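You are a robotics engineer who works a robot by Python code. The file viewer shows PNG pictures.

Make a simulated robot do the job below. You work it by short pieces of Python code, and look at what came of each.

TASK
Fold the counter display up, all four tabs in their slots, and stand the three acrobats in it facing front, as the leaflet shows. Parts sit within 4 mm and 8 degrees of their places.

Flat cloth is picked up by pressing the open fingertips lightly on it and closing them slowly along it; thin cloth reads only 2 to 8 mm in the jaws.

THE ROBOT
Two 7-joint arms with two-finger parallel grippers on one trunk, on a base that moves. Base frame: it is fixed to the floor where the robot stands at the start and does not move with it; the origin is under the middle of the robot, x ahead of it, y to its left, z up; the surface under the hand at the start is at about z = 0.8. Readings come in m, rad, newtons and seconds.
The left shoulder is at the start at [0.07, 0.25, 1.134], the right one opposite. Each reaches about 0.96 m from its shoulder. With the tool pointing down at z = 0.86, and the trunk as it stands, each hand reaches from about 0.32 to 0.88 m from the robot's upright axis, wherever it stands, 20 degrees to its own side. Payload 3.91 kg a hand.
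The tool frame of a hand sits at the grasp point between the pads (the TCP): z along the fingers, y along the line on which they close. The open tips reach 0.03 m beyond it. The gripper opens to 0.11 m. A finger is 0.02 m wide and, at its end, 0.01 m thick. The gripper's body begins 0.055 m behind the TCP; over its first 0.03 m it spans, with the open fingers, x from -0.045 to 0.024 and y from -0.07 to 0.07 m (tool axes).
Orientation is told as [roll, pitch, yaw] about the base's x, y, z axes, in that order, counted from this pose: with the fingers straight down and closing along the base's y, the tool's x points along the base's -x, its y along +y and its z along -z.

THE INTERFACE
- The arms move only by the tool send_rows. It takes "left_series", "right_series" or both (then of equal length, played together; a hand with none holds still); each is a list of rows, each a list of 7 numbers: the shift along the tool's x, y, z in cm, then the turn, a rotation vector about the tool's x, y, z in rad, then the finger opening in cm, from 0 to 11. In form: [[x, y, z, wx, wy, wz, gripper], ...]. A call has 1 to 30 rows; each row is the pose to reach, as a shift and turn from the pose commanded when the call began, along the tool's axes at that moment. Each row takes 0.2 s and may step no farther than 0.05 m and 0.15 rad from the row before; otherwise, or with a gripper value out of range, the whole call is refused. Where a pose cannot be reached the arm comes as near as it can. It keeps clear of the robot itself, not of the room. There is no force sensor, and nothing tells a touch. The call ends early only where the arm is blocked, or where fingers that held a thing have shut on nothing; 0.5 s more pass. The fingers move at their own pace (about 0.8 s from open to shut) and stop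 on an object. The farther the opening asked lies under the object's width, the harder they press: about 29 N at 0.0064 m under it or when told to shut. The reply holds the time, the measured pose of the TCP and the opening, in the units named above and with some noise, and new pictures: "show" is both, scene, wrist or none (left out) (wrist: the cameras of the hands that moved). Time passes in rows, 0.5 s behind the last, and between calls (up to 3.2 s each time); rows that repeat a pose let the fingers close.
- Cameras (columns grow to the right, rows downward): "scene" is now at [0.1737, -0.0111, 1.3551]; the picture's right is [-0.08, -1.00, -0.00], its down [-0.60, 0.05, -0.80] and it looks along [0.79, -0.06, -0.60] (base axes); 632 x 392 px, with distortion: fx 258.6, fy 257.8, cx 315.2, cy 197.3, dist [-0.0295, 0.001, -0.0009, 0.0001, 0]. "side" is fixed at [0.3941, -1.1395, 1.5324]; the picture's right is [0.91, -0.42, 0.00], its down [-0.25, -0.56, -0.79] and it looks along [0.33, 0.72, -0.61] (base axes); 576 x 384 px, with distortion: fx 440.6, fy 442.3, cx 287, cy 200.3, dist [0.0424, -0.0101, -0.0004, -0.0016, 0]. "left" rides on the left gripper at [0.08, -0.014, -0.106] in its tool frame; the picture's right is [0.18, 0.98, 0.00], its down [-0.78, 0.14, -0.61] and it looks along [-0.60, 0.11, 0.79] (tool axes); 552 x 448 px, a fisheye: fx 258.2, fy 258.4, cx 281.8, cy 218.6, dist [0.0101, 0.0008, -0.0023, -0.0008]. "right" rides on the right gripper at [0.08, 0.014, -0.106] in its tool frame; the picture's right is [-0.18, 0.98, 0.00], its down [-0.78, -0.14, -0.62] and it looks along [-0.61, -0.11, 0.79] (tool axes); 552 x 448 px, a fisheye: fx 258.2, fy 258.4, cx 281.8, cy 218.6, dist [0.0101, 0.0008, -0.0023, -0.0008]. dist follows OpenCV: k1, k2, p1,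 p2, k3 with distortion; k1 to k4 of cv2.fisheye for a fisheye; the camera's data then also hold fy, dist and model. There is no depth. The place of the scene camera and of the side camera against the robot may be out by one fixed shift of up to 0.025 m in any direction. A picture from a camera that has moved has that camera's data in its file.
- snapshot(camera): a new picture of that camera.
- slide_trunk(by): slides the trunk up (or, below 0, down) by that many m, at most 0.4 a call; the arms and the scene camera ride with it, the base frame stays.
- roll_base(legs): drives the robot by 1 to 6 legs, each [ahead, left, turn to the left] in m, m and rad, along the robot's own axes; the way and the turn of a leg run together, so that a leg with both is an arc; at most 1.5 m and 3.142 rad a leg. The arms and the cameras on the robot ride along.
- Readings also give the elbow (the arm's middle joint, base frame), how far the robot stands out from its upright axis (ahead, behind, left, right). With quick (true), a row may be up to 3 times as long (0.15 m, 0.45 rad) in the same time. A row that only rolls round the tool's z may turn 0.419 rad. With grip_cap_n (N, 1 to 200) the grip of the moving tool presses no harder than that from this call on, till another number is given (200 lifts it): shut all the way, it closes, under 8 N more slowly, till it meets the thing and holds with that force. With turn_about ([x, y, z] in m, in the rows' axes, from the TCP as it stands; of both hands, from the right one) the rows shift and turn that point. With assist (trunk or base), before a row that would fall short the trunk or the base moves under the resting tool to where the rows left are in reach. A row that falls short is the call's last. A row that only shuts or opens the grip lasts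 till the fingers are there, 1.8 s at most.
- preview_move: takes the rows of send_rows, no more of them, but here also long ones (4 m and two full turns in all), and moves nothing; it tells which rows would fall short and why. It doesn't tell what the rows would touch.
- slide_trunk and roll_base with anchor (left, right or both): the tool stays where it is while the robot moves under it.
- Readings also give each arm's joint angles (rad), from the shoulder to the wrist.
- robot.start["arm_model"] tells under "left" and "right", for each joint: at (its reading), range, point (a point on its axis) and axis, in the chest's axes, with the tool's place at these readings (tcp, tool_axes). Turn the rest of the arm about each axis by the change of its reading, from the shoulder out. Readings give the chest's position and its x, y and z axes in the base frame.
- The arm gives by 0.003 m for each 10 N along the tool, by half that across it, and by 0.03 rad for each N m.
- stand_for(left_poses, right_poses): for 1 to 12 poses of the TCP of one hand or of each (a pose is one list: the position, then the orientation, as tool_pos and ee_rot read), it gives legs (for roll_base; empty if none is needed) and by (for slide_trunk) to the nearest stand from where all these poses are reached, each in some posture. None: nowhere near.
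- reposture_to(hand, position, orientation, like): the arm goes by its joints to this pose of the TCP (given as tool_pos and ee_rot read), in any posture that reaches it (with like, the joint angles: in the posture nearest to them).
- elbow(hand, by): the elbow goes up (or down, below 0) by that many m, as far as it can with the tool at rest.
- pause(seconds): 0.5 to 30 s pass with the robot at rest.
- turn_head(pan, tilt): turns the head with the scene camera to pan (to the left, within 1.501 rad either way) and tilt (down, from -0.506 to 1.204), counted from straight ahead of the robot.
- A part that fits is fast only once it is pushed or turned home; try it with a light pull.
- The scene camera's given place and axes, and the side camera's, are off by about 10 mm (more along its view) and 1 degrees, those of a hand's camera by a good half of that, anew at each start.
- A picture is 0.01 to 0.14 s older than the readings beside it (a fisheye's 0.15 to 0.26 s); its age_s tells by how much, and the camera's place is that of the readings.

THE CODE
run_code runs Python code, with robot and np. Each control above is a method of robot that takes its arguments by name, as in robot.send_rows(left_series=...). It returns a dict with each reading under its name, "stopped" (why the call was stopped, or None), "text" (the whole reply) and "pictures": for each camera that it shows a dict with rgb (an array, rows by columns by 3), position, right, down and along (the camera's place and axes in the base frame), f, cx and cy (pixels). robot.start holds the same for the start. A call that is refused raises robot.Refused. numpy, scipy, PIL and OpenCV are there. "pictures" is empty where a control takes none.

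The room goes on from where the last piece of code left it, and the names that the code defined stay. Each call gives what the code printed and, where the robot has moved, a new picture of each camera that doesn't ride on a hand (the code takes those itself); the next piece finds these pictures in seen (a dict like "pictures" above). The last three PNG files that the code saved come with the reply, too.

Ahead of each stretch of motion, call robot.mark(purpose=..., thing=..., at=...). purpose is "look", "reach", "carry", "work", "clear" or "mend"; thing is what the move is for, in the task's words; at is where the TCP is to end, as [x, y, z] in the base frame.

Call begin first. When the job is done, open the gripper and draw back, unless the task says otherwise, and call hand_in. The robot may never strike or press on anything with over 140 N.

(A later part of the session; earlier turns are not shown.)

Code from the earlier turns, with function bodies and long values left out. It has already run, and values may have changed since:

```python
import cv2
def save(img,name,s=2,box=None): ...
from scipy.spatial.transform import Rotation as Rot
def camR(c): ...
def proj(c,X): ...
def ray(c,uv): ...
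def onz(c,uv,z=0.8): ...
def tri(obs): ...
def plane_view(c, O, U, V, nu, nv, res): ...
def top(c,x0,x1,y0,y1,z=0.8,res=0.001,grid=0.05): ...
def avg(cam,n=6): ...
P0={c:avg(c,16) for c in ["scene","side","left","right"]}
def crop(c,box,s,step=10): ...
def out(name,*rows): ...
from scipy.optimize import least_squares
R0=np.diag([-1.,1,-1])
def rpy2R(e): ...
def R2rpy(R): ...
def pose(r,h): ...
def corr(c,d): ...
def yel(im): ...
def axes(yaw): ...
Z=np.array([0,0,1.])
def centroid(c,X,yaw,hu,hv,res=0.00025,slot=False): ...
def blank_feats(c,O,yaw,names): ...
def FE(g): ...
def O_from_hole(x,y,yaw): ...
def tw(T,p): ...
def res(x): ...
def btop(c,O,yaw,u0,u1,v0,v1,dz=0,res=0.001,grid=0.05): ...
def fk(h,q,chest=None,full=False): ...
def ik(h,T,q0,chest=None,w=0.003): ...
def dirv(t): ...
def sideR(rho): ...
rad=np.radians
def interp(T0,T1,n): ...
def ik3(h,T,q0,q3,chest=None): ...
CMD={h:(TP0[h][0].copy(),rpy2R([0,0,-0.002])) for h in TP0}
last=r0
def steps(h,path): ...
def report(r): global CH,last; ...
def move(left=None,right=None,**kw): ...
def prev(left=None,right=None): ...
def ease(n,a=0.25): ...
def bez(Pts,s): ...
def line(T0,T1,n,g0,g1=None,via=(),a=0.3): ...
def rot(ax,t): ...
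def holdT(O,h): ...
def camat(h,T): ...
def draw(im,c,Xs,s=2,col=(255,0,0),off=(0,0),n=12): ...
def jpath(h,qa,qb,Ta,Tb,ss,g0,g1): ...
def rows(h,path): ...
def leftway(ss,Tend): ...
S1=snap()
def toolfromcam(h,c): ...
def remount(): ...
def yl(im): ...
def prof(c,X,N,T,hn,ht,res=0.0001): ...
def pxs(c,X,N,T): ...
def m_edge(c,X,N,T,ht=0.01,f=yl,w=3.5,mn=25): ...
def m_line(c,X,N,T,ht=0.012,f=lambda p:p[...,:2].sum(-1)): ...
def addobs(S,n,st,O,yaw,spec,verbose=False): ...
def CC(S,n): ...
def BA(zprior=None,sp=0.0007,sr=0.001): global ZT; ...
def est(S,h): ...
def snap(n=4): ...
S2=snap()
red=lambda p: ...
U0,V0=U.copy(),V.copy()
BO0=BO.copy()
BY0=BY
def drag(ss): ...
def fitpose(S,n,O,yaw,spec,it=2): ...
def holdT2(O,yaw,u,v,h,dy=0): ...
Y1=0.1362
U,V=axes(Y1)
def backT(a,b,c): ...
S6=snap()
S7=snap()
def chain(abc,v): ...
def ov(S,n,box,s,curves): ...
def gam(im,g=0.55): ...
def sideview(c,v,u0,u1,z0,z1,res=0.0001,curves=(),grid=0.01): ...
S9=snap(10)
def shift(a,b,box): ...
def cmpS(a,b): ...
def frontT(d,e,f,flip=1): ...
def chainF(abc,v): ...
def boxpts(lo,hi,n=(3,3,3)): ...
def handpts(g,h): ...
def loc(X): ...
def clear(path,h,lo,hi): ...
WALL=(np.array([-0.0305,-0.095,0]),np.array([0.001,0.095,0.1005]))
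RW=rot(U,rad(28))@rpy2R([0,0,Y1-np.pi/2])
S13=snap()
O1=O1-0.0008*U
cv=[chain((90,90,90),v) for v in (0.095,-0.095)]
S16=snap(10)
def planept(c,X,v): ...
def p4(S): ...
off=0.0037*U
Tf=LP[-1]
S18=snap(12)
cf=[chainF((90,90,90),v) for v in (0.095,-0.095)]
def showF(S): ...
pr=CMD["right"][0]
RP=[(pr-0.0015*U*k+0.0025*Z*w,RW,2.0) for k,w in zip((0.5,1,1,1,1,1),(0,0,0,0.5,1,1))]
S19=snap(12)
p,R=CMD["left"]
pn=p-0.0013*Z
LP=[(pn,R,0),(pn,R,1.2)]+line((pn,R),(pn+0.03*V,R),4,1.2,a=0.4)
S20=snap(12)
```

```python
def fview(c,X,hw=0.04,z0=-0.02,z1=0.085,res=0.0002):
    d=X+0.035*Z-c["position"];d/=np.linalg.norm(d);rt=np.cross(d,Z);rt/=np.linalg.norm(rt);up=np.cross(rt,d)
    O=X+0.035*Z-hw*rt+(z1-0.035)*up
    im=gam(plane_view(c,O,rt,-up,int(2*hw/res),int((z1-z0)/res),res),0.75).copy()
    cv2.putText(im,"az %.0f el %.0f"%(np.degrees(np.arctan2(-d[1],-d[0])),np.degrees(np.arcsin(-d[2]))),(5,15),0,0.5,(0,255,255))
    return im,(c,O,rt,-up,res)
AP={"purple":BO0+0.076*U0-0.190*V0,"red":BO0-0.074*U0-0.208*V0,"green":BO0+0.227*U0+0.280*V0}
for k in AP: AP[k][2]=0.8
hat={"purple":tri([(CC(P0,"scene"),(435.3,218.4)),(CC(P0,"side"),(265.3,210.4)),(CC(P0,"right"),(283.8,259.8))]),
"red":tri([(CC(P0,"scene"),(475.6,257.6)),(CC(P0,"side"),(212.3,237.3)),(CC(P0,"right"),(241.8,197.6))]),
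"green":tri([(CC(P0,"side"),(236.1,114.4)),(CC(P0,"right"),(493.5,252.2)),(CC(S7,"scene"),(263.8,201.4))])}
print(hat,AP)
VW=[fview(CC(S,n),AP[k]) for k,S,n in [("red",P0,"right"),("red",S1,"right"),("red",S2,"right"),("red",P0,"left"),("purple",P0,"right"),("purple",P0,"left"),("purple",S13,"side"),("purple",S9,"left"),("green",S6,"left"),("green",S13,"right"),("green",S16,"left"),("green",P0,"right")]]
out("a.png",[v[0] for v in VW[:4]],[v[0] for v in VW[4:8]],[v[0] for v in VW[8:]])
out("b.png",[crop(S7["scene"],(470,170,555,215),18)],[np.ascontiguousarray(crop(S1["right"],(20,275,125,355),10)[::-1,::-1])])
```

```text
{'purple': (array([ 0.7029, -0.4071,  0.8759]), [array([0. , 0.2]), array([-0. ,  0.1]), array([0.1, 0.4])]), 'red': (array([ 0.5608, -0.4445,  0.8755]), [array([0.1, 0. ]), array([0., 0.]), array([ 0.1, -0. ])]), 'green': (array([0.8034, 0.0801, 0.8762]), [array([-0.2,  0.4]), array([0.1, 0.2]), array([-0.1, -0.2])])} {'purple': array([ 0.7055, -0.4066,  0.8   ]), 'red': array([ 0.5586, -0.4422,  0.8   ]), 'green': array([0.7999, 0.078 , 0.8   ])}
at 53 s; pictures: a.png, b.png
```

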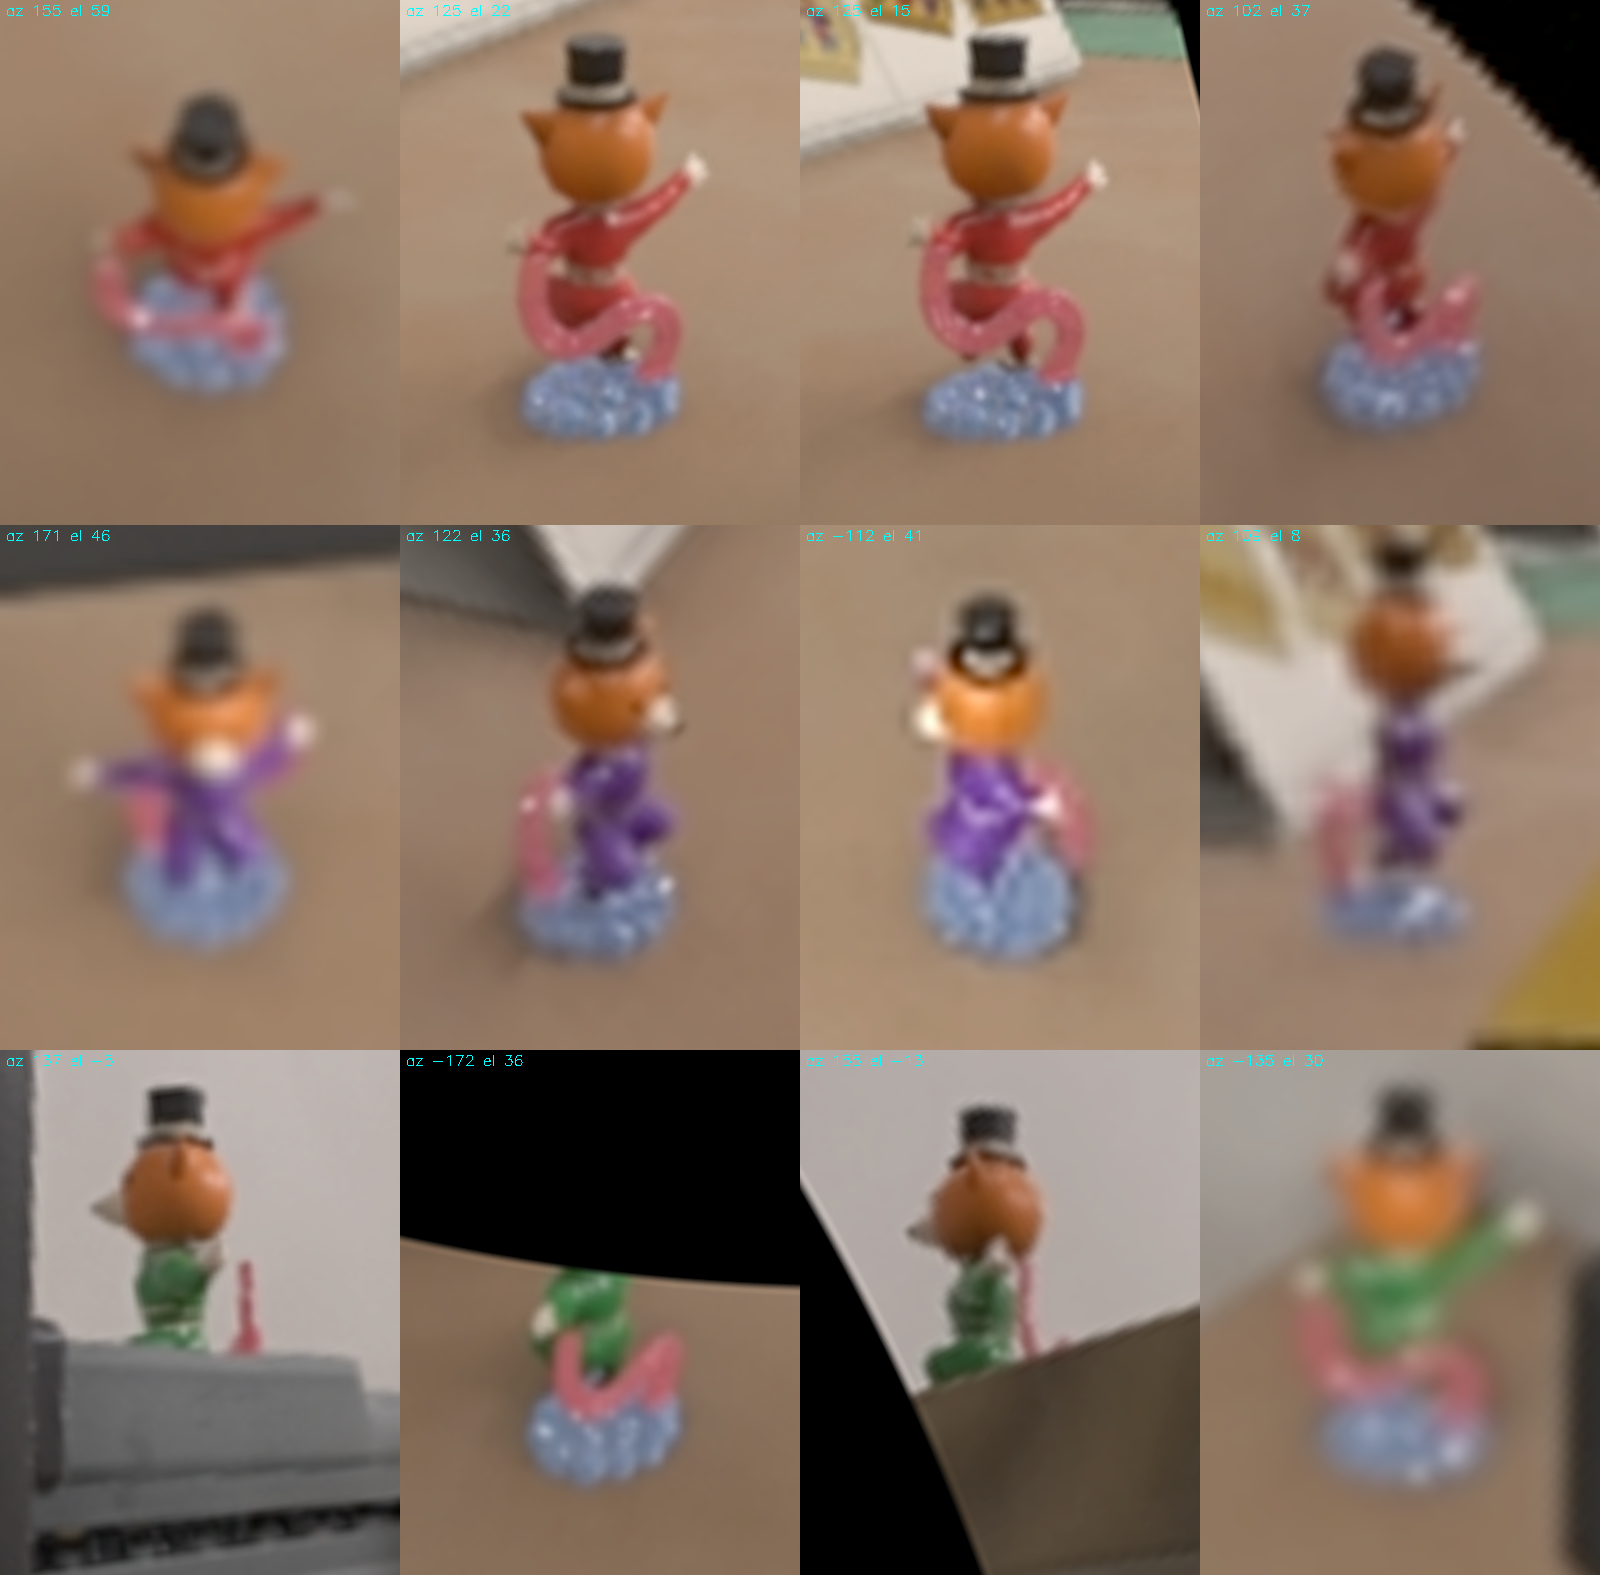

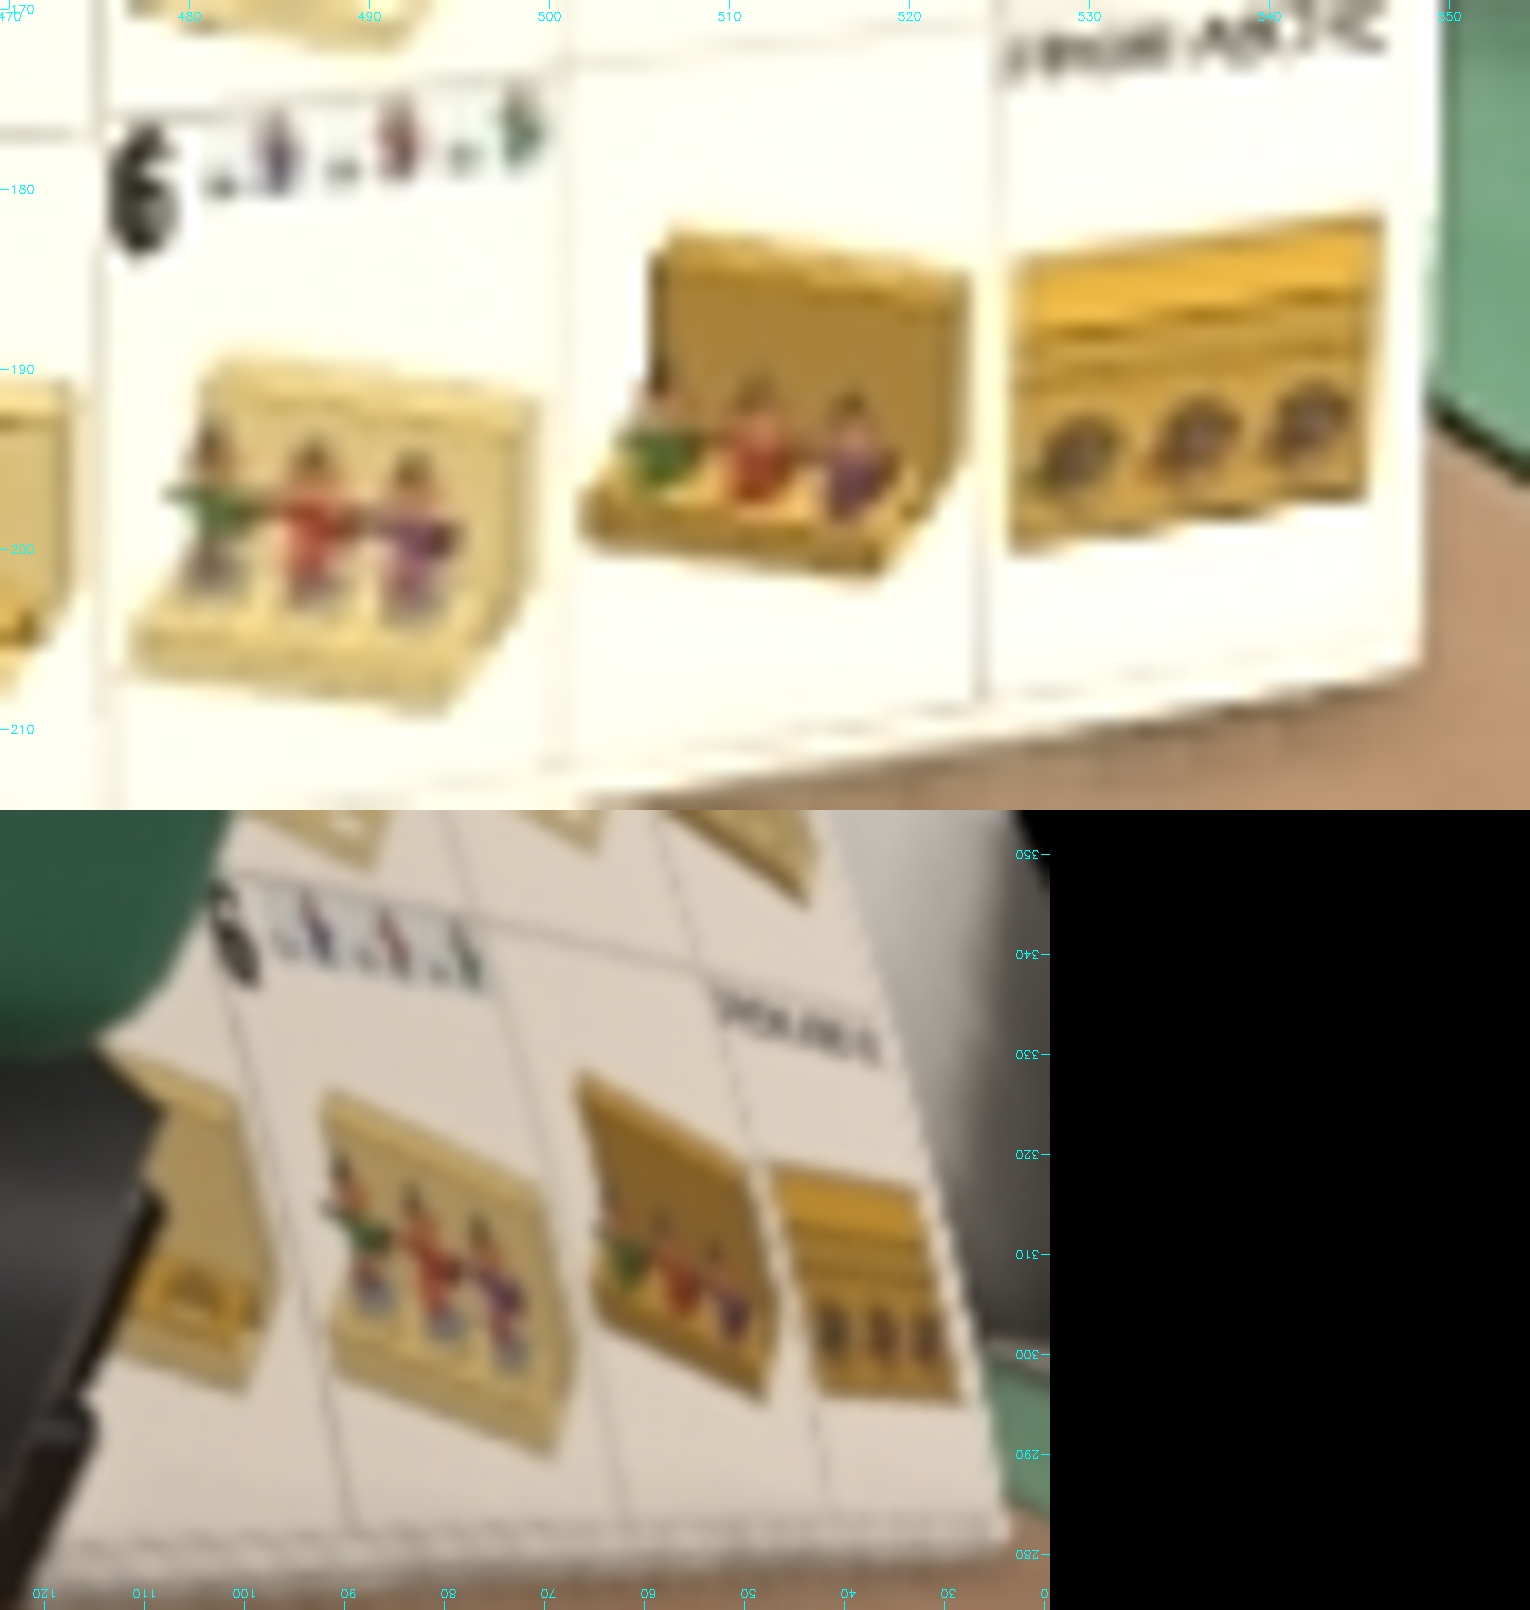

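```python
KO=[]  # figure-state, key, camera, pixel, sigma px
def addk(fig,view,pts,off=(0,0),s=0.6):
    c,O,rt,dn,res=view[1]
    for k,(x,y) in pts.items(): KO.append((fig,k,c,proj(c,O+(x-off[0])*res*rt+(y-off[1])*res*dn)[0],s))
def cell(i): return (400*(i%4),525*(i//4))
addk("red",VW[0],dict(hat=(209,118),eL=(133,150),eR=(287,160),hR=(340,200),hL=(100,238)),cell(0))
addk("red",VW[1],dict(hat=(596,43),eL=(521,114),eR=(668,94),hR=(695,169),hL=(519,238)),cell(1))
addk("red",VW[2],dict(hat=(998,42),eL=(926,109),eR=(1068,94),hR=(1097,176),hL=(921,232)),cell(2))
addk("red",VW[3],dict(hat=(1387,64),eR=(1438,86),hR=(1456,130),hL=(1346,266)),cell(3))
addk("purple",VW[4],dict(hat=(208,628),eR=(130,682),eL=(282,668),hR=(84,773),hL=(301,731)),cell(4))
addk("purple",VW[5],dict(hat=(609,602),hR=(560,799),nose=(677,725)),cell(5))
addk("purple",VW[6],dict(hat=(989,613),hR=(924,661),hL=(1047,803)),cell(6))
addk("purple",VW[7],dict(nose=(1478,667)),cell(7))
addk("green",VW[8],dict(hat=(177,1090),nose=(92,1208),eL=(178,1138),hL=(210,1259)),cell(8))
addk("green",VW[10],dict(hat=(989,1113),nose=(908,1231),eL=(973,1152),hL=(997,1258)),cell(10))
addk("green",VW[11],dict(hat=(1406,1100),hR=(1521,1219),hL=(1310,1277),eL=(1328,1155),eR=(1478,1150)),cell(11))
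for f,S,n,pts in [("red",P0,"scene",dict(hat=(475.6,257.6),hR=(482.2,267.3),hL=(462.2,265.2),eL=(467,258.3),eR=(480.3,262.7))),("red",P0,"side",dict(hat=(212.3,237.3),hR=(213.1,255.2))),("purple",P0,"scene",dict(hat=(435.3,218.4))),("green",P0,"side",dict(hat=(236.1,114.4),hR=(244.2,123.1),eL=(231.8,117.4),eR=(240.8,118.6))),("green",S7,"scene",dict(hat=(263.8,201.4)))]:
    c=CC(S,n)
    for k,p in pts.items(): KO.append((f,k,c,np.array(p),0.5))
KM=dict(hat=[0,0,0.076],nose=[0.017,0,0.052],eL=[0,0.015,0.064],eR=[0,-0.015,0.064],hR=[0.006,-0.026,0.05],hL=[-0.008,0.02,0.04])
FS={k:np.r_[hat[k][0][:2],rad(a)] for k,a in dict(red=-33,purple=180,green=70).items()}
FZ={}
def fitfig():
    names=list(FS);cams=list(dict.fromkeys(id(o[2]) for o in KO))
    def km(x): return dict(hat=[0,0,x[0]],nose=[x[1],0,x[2]],eL=[x[3],x[4],x[5]],eR=[x[3],-x[4],x[5]],hR=x[6:9],hL=x[9:12])
    n1=12+3*len(names)
    def f(x):
        m=km(x);st=dict(zip(names,x[12:n1].reshape(-1,3)));of=dict(zip(cams,x[n1:].reshape(-1,3)));R=[]
        for fg,k,c,p,s in KO:
            R+=list((proj(c,np.r_[st[fg][:2],FZ.get(fg,0.8)]+rot(Z,st[fg][2])@m[k]+of[id(c)])[0]-p)/s)
        return np.r_[R,x[n1:]/0.001]
    x0=np.r_[KM["hat"][2],KM["nose"][0],KM["nose"][2],KM["eL"],KM["hR"],KM["hL"],np.concatenate([FS[k] for k in names]),np.zeros(3*len(cams))]
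    so=least_squares(f,x0,loss="soft_l1",x_scale="jac");x=so.x;sd=np.sqrt(np.diag(np.linalg.pinv(so.jac.T@so.jac)))
    KM.update(km(x));print({k:(np.array(v)*1000).round(1).tolist() for k,v in KM.items()},"rms",np.sqrt((so.fun**2).mean()).round(2))
    for i,k in enumerate(names): FS[k]=x[12+3*i:15+3*i];print(k,FS[k][:2],np.degrees(FS[k][2]).round(1),"+-",np.degrees(sd[14+3*i]).round(1))
    print([(o[0],o[1],e.round(1)) for o,e in zip(KO,so.fun[:2*len(KO)].reshape(-1,2)) if np.abs(e).max()>2.5])
fitfig()
O2=np.r_[BO0[:2],0.8008];Y2=BY0;U2,V2=axes(Y2)
def figT(xy,psi,lean=0,h=0):
    R=rot(Z,psi)@rot([0,1,0],-lean)@R0
    return np.r_[xy[:2],0.8+0.0670+h+0.01*abs(np.sin(lean))]-R@[0,0,0.03],R
def hole(i): return O2+(-0.0856-0.003)*U2+i*0.060*V2
for psi,lean in [(0,0),(0,8),(-15,0),(20,0)]:
    Tg=figT(FS["green"],rad(psi),rad(lean));dpsi=Y2+np.pi-FS["green"][2];Tp=figT(hole(1),rad(psi)+dpsi,rad(lean))
    qa=np.array(last["left_joint angles"]);qb,e=ik("left",(Tg[0]+0.03*Z,Tg[1]),np.array([1.4,0.1,-1.2,0.6,-1.6,1.7,-2.6]));print(psi,lean,qb,e)
    pp=jpath("left",qa,qb,CMD["left"],(Tg[0]+0.03*Z,Tg[1]),np.arange(1,17)/16,3,3)+[(*Tg,3)]+line((Tg[0]+0.03*Z,Tg[1]),(Tp[0]+0.04*Z,Tp[1]),5,3)+[(*Tp,3)]
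    prev(pp);print(ik("left",(Tp[0]+0.04*Z,Tp[1]),np.array([1.5,0.1,-1.3,1.4,-1.6,1.7,0.3])))
```

```text
{'hat': [0.0, 0.0, 76.5], 'nose': [16.5, 0.0, 53.2], 'eL': [0.3, 15.1, 64.4], 'eR': [0.3, -15.1, 64.4], 'hR': [4.9, -25.0, 46.3], 'hL': [-5.4, 18.8, 41.2]} rms 0.49
red [ 0.561  -0.4449] -30.6 +- 1.6
purple [ 0.7037 -0.4071] 178.9 +- 2.2
green [0.8037 0.0804] 52.4 +- 2.5
[]
0 0 [ 1.4921  0.0135 -1.356   0.5185 -1.7967  1.609  -2.6491] 2.1818579197104256e-05
left hand would fall short: row 20, 21, 22, 23 (row 20: the arm would meet the other arm; short by 0.007 m and 0.035 rad; the last pose is in reach with the trunk moved by 0.2 m; with assist the robot looks for a place from which the rows are in reach)
(array([ 1.4409, -0.1139, -1.4413,  1.3882, -1.7241,  1.6901,  0.6892]), np.float64(1.7524365853829864e-05))
0 8 [ 1.4601  0.1355 -1.3519  0.8002 -1.8767  1.5294 -2.4977] 2.596446706401939e-05
left hand would fall short: row 20, 21, 22, 23 (row 20: the arm would meet the other arm; short by 0.007 m and 0.035 rad; the last pose is in reach with the trunk moved by 0.2 m; with assist the robot looks for a place from which the rows are in reach)
(array([ 1.4573, -0.1791, -1.4512,  1.2488, -1.6383,  1.7825,  0.6313]), np.float64(1.6102803242973924e-05))
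-15 0 [ 1.4938  0.0141 -1.3632  0.5189 -1.7897  1.6072 -2.9102] 3.987190183135003e-05
left hand would fall short: row 20, 21, 22, 23 (row 20: the arm would meet the other arm; short by 0.007 m and 0.035 rad; the last pose is in reach with the trunk moved by 0.2 m; with assist the robot looks for a place from which the rows are in reach)
(array([ 1.4492, -0.1128, -1.451 ,  1.3882, -1.7138,  1.6811,  0.4288]), np.float64(9.140345984458094e-06))
20 0 [ 1.4896  0.0127 -1.3458  0.5179 -1.8069  1.6117 -2.301 ] 1.365062146753839e-05
left hand would fall short: row 20, 21, 22, 23 (row 20: the arm would meet the other arm; short by 0.015 m and 0.087 rad; the last pose is in reach with the trunk moved by 0.15 m; with assist the robot looks for a place from which the rows are in reach)
(array([ 1.4277, -0.1156, -1.4258,  1.3882, -1.7404,  1.7041,  1.036 ]), np.float64(3.099683288706406e-05))
at 53 s; pictures: scene, side
```

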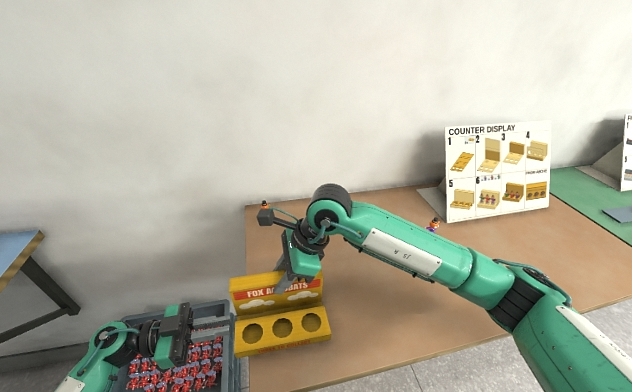

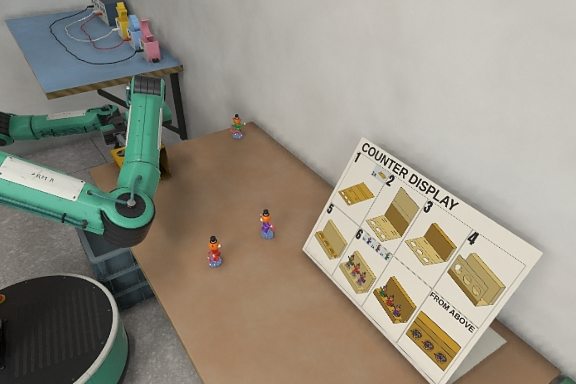

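```python
PSG=rad(15)
Tg=figT(FS["green"],PSG);Tgh=(Tg[0]+0.03*Z,Tg[1])
qa=np.array(last["left_joint angles"]);qb,e=ik("left",Tgh,np.array([1.3,0.1,-1.1,0.6,-1.6,1.7,-2.4]))
L0=CMD["left"]
def leftway2(ss):
    Lp=jpath("left",qa,qb,L0,Tgh,ss,1.2,3.2)
    return [(bez([L0[0],L0[0]+0.05*V+0.10*Z+0.03*U,Tgh[0]+[-0.13,0.06,0.05],Tgh[0]],s),R,g) for (p,R,g),s in zip(Lp,ss)]
TAB=(np.array([-0.19,-1.2,-0.06]),np.array([0.366,0.078,-0.0008]));ROOM=(np.array([0.362,-2,-1]),np.array([1,2,2]))
def figbox(xy): q=loc(np.r_[xy[:2],0.8]);return q+[-0.028,-0.028,0],q+[0.028,0.028,0.077]
n=20
LP=leftway2(0.5*ease(n,0.1));LP2=leftway2(0.5+0.5*ease(n,0.1))
print(steps("left",LP+LP2))
for nm,b in dict(table=TAB,room=ROOM,green=figbox(FS["green"])).items(): print(nm,clear(LP+LP2,"left",*b))
Ra=CMD["right"];dR=rot(Z,Y2-Y1)
Rb=(O2+dR@(Ra[0]-O1)+0.0016*Z,dR@RW)
RP=line(Ra,Rb,17,2.0,via=[Ra[0]+0.035*Z,(Ra[0]+Rb[0])/2+0.02*Z,Rb[0]+0.035*Z],a=0.25)
RP+=[(*Rb,2.0),(*Rb,3.8),(*Rb,4.8)]
print(steps("right",RP),(np.array([(p-Ra[0])@np.array([U,V,Z]).T for p,R,g in RP])*1000).round(0).tolist())
prev(LP,RP)
```

```text
(np.float64(0.013057406826782024), 0.13333417070892503)
table [ 33.  37.  43.  48.  53.  57.  62.  66.  70.  73.  77.  80.  83.  86.  89.  93.  94.  95.  97.  97.  97.  98. 100. 102. 104. 106. 108. 110. 112. 113. 113.
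 111. 109. 107. 105. 104. 102.  99.  98.  97.]
room [341. 336. 329. 322. 316. 310. 293. 275. 257. 241. 226. 212. 200. 187. 174. 162. 152. 144. 139. 138. 137. 134. 133. 133. 133. 123. 115. 102.  91.  82.  74.
  67.  62.  58.  55.  53.  48.  42.  39.  37.]
green [275. 273. 269. 265. 260. 256. 252. 249. 246. 232. 219. 205. 194. 186. 176. 166. 160. 158. 159. 159. 156. 146. 135. 126. 120. 112. 102.  90.  78.  66.  56.
  48.  41.  37.  33.  28.  25.  23.  21.  20.]
(np.float64(0.03140900932018207), 0.001398654339530635) [[0.0, -0.0, 1.0], [0.0, -1.0, 5.0], [1.0, -5.0, 10.0], [2.0, -16.0, 15.0], [5.0, -34.0, 20.0], [9.0, -58.0, 23.0], [13.0, -86.0, 25.0], [18.0, -117.0, 26.0], [23.0, -148.0, 26.0], [27.0, -178.0, 25.0], [31.0, -206.0, 24.0], [35.0, -230.0, 21.0], [38.0, -249.0, 17.0], [40.0, -259.0, 11.0], [40.0, -263.0, 6.0], [40.0, -264.0, 3.0], [40.0, -264.0, 2.0], [40.0, -264.0, 2.0], [40.0, -264.0, 2.0], [40.0, -264.0, 2.0]]
every row is in reach
at 53 s; pictures: scene, side
```

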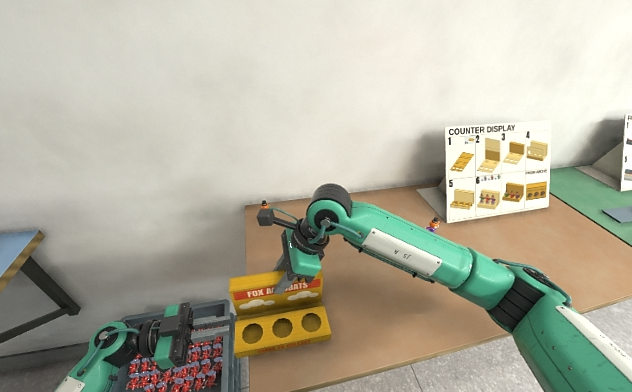

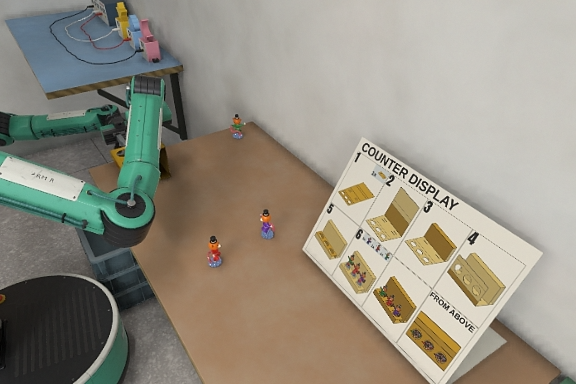

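```python
robot.mark(purpose="carry",thing="counter display",at=list(Rb[0]))
r=move(LP,RP)
S21=snap(8)
O1old,Y1old=O1.copy(),Y1
O1=O2.copy();Y1=Y2;U,V=axes(Y1)
def dispcurves():
    o=[]
    for v in (0.095,-0.095): o+=[chain((90,90,90),v),chainF((90,90,90),v)]
    for i in (-1,0,1):
        t=rad(15+30*np.arange(13));o.append(O1-0.0856*U+i*0.06*V+0.0245*Z+0.0208*(np.cos(t)[:,None]*U+np.sin(t)[:,None]*V))
    return o
out("a.png",[gam(ov(S21,"right",(100,0,400,300),4,dispcurves()),0.8)])
out("b.png",[ov(S21,"scene",(320,220,460,330),6,dispcurves()),ov(S21,"side",(130,130,260,260),6,dispcurves())])
save(S21["left"]["rgb"],"c.png",2)
```

```text
t 57.5 stopped None chest [0.0044, -0.0003, 1.135]
left [0.5926 0.1627 0.9266] err uvz mm [-0.3 -0.9  0.1] rot [-0.001  0.005  0.002] open 0.021 q [0.689, 0.478, -0.368, 1.557, -1.405, 1.724, -0.068]
right [ 0.594  -0.2377  0.9056] err uvz mm [-0.3  2.   1.1] rot [-0.003 -0.003  0.003] open 0.0481 q [1.002, 0.852, -0.92, 1.7, -1.513, 1.527, -0.969]
left cam-derived err [ 1.4 -1.3  0.4] [-0.002  0.004  0.002]
right cam-derived err [1.1 0.3 0.4] [-0.002 -0.003  0.003]
at 58 s; pictures: scene, side, a.png, b.png, c.png
```

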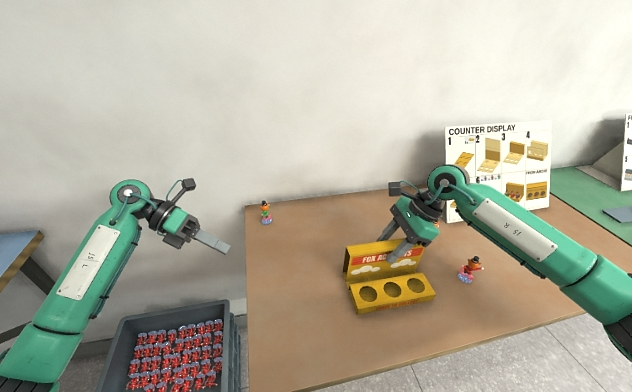

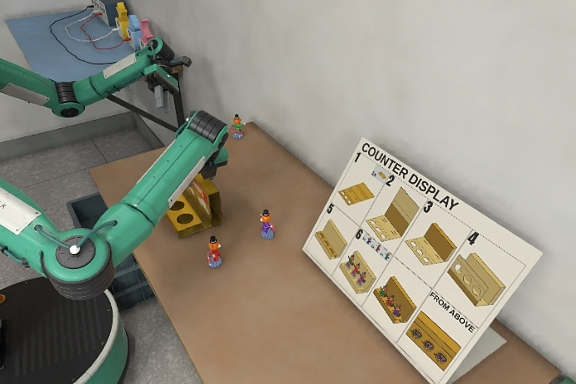

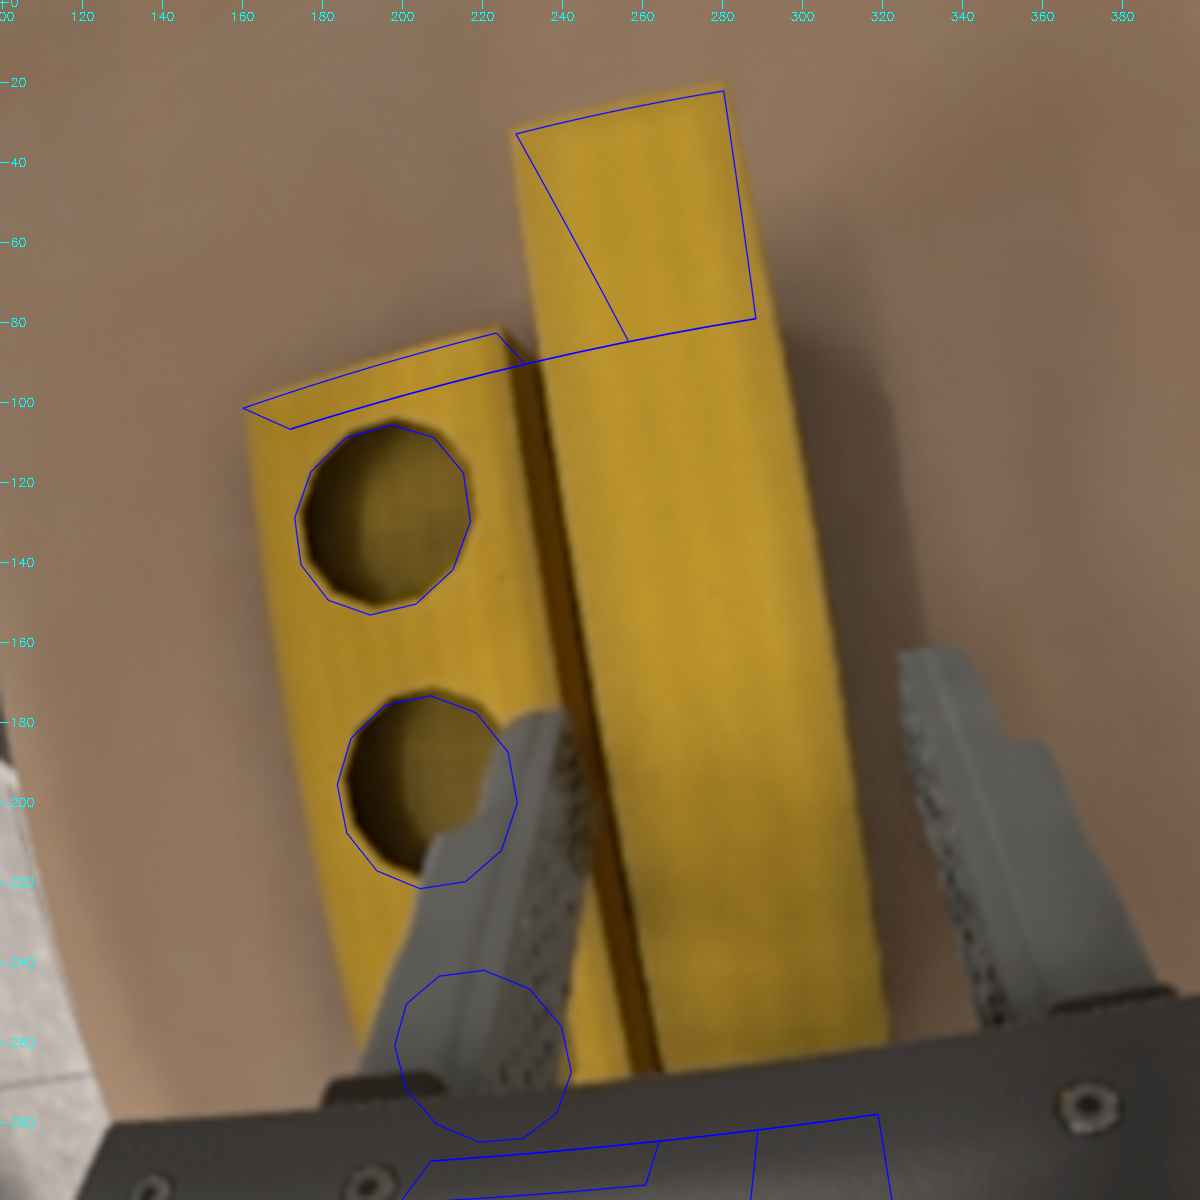

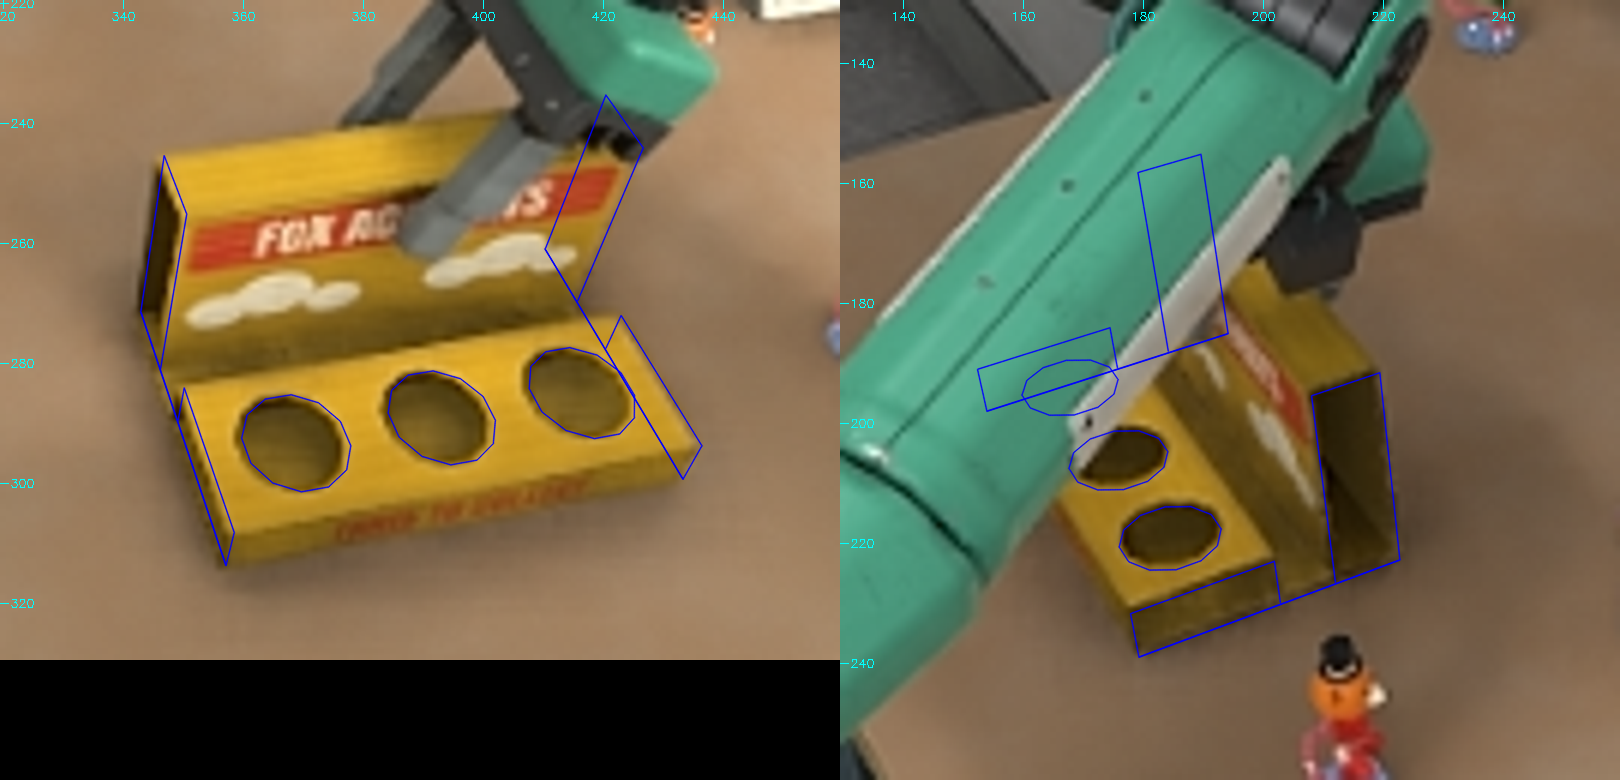

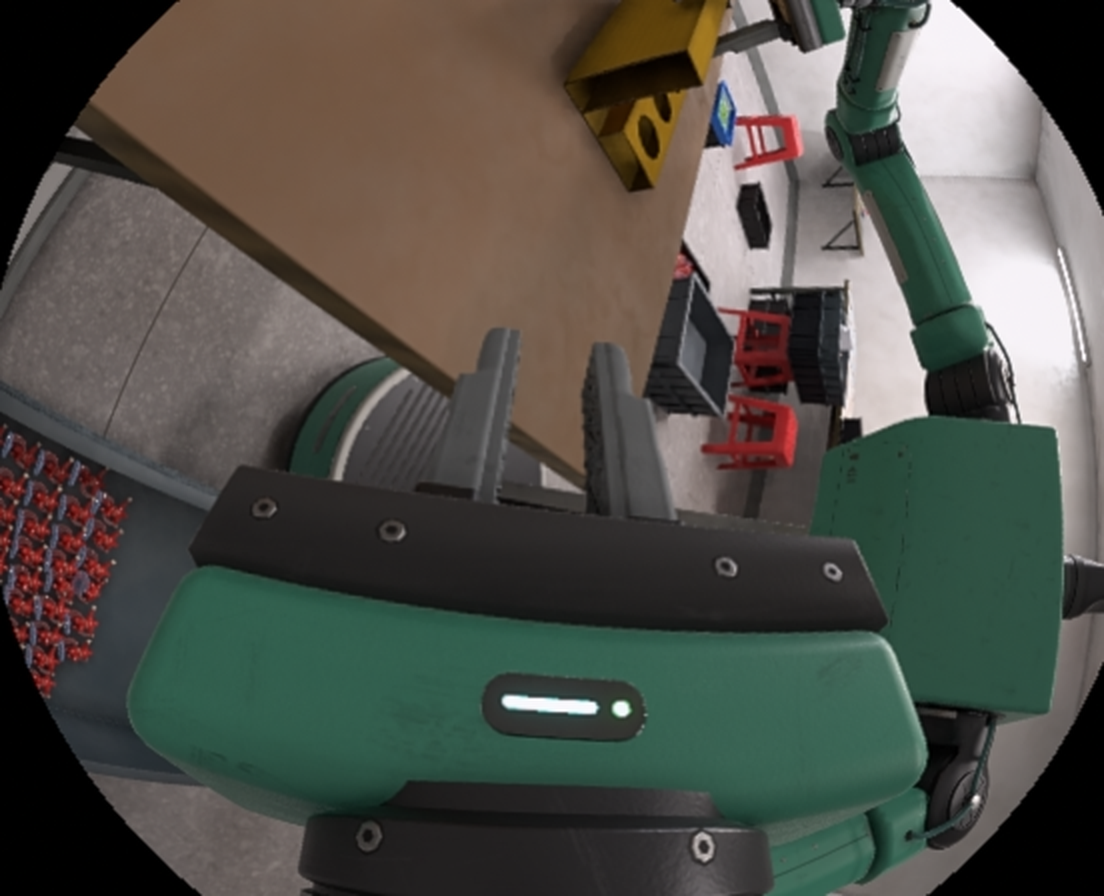

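```python
O1=O1+0.0008*U+0.0012*V;O2=O1.copy()
CMD["right"]=(CMD["right"][0]+0.0008*V+0.0004*Z,rot(Z,0.003)@rot(V,-0.003)@CMD["right"][1])
CMD["left"]=(CMD["left"][0],rot(V,0.003)@CMD["left"][1])
PSP=FS["purple"][2]-np.pi-np.pi/2
Tp=figT(FS["purple"],PSP);Tph=(Tp[0]+0.025*Z,Tp[1]);Ra=CMD["right"]
n=20;ss=ease(n,0.25);rv=Rot.from_matrix(Tph[1]@Ra[1].T).as_rotvec();sr=np.r_[0,0,0,ease(n-4,0.25),1]
RP=[(bez([Ra[0],Ra[0]+0.06*Z,Ra[0]+0.08*Z,Tph[0]+0.04*Z,Tph[0]],s),Rot.from_rotvec(rv*t).as_matrix()@Ra[1],4.8-1.6*np.clip(2*t-1,0,1)) for s,t in zip(ss,sr)]
print(steps("right",RP),clear(RP,"right",*WALL),steps("left",LP2))
assert clear(RP,"right",*WALL).min()>5
assert prev(LP2,RP)["text"]=="every row is in reach"
robot.mark(purpose="reach",thing="purple acrobat and green acrobat",at=list(Tp[0]))
r=move(LP2,RP)
S22=snap(10)
save(S22["right"]["rgb"],"a.png",2);save(S22["left"]["rgb"],"b.png",2)
def fv(S,n,fig,z=0.8,res=0.0001,mark=True):
    v=fview(CC(S,n),np.r_[FS[fig][:2],z],0.035,-0.01,0.075,res);c,O,rt,dn,res=v[1]
    if mark:
        for k,m in KM.items():
            X=np.r_[FS[fig][:2],z]+rot(Z,FS[fig][2])@m;C=c["position"];nn=np.cross(rt,dn);X=C+(X-C)*((O-C)@nn)/((X-C)@nn)
            cv2.circle(v[0],(int(round((X-O)@rt/res)),int(round((X-O)@dn/res))),3,(0,255,0),1)
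    return v
Va=fv(S22,"right","purple");Vb=fv(S22,"left","green")
out("c.png",[Va[0],Vb[0]])
```

```text
(np.float64(0.024072132689238957), 0.04234825888727671) [ 8.  8.  8.  8.  9. 16. 22. 28. 31. 32. 32. 32. 35. 50. 68. 83. 89. 92. 92. 92.] (np.float64(0.013057406826782024), 0.13333417070892503)
every row is in reach
t 62.7 stopped None chest [0.0055, -0.0007, 1.1335]
left [0.8037 0.0808 0.9257] err uvz mm [ 0.1  0.4 -1.3] rot [ 0.004 -0.     0.005] open 0.0331 q [1.442, 0.037, -1.183, 0.597, -1.967, 1.669, -2.361]
right [ 0.7034 -0.4059  0.9212] err uvz mm [-0.2  1.2 -0.8] rot [ 0.005 -0.004 -0.003] open 0.0317 q [1.271, 0.799, -1.093, 1.257, -1.852, 1.737, -1.169]
left cam-derived err [ 0.8  0.9 -2.2] [ 0.005 -0.001  0.003]
right cam-derived err [ 0.  -0.1 -0.5] [ 0.005 -0.004 -0.003]
at 63 s; pictures: scene, side, a.png, b.png, c.png
```

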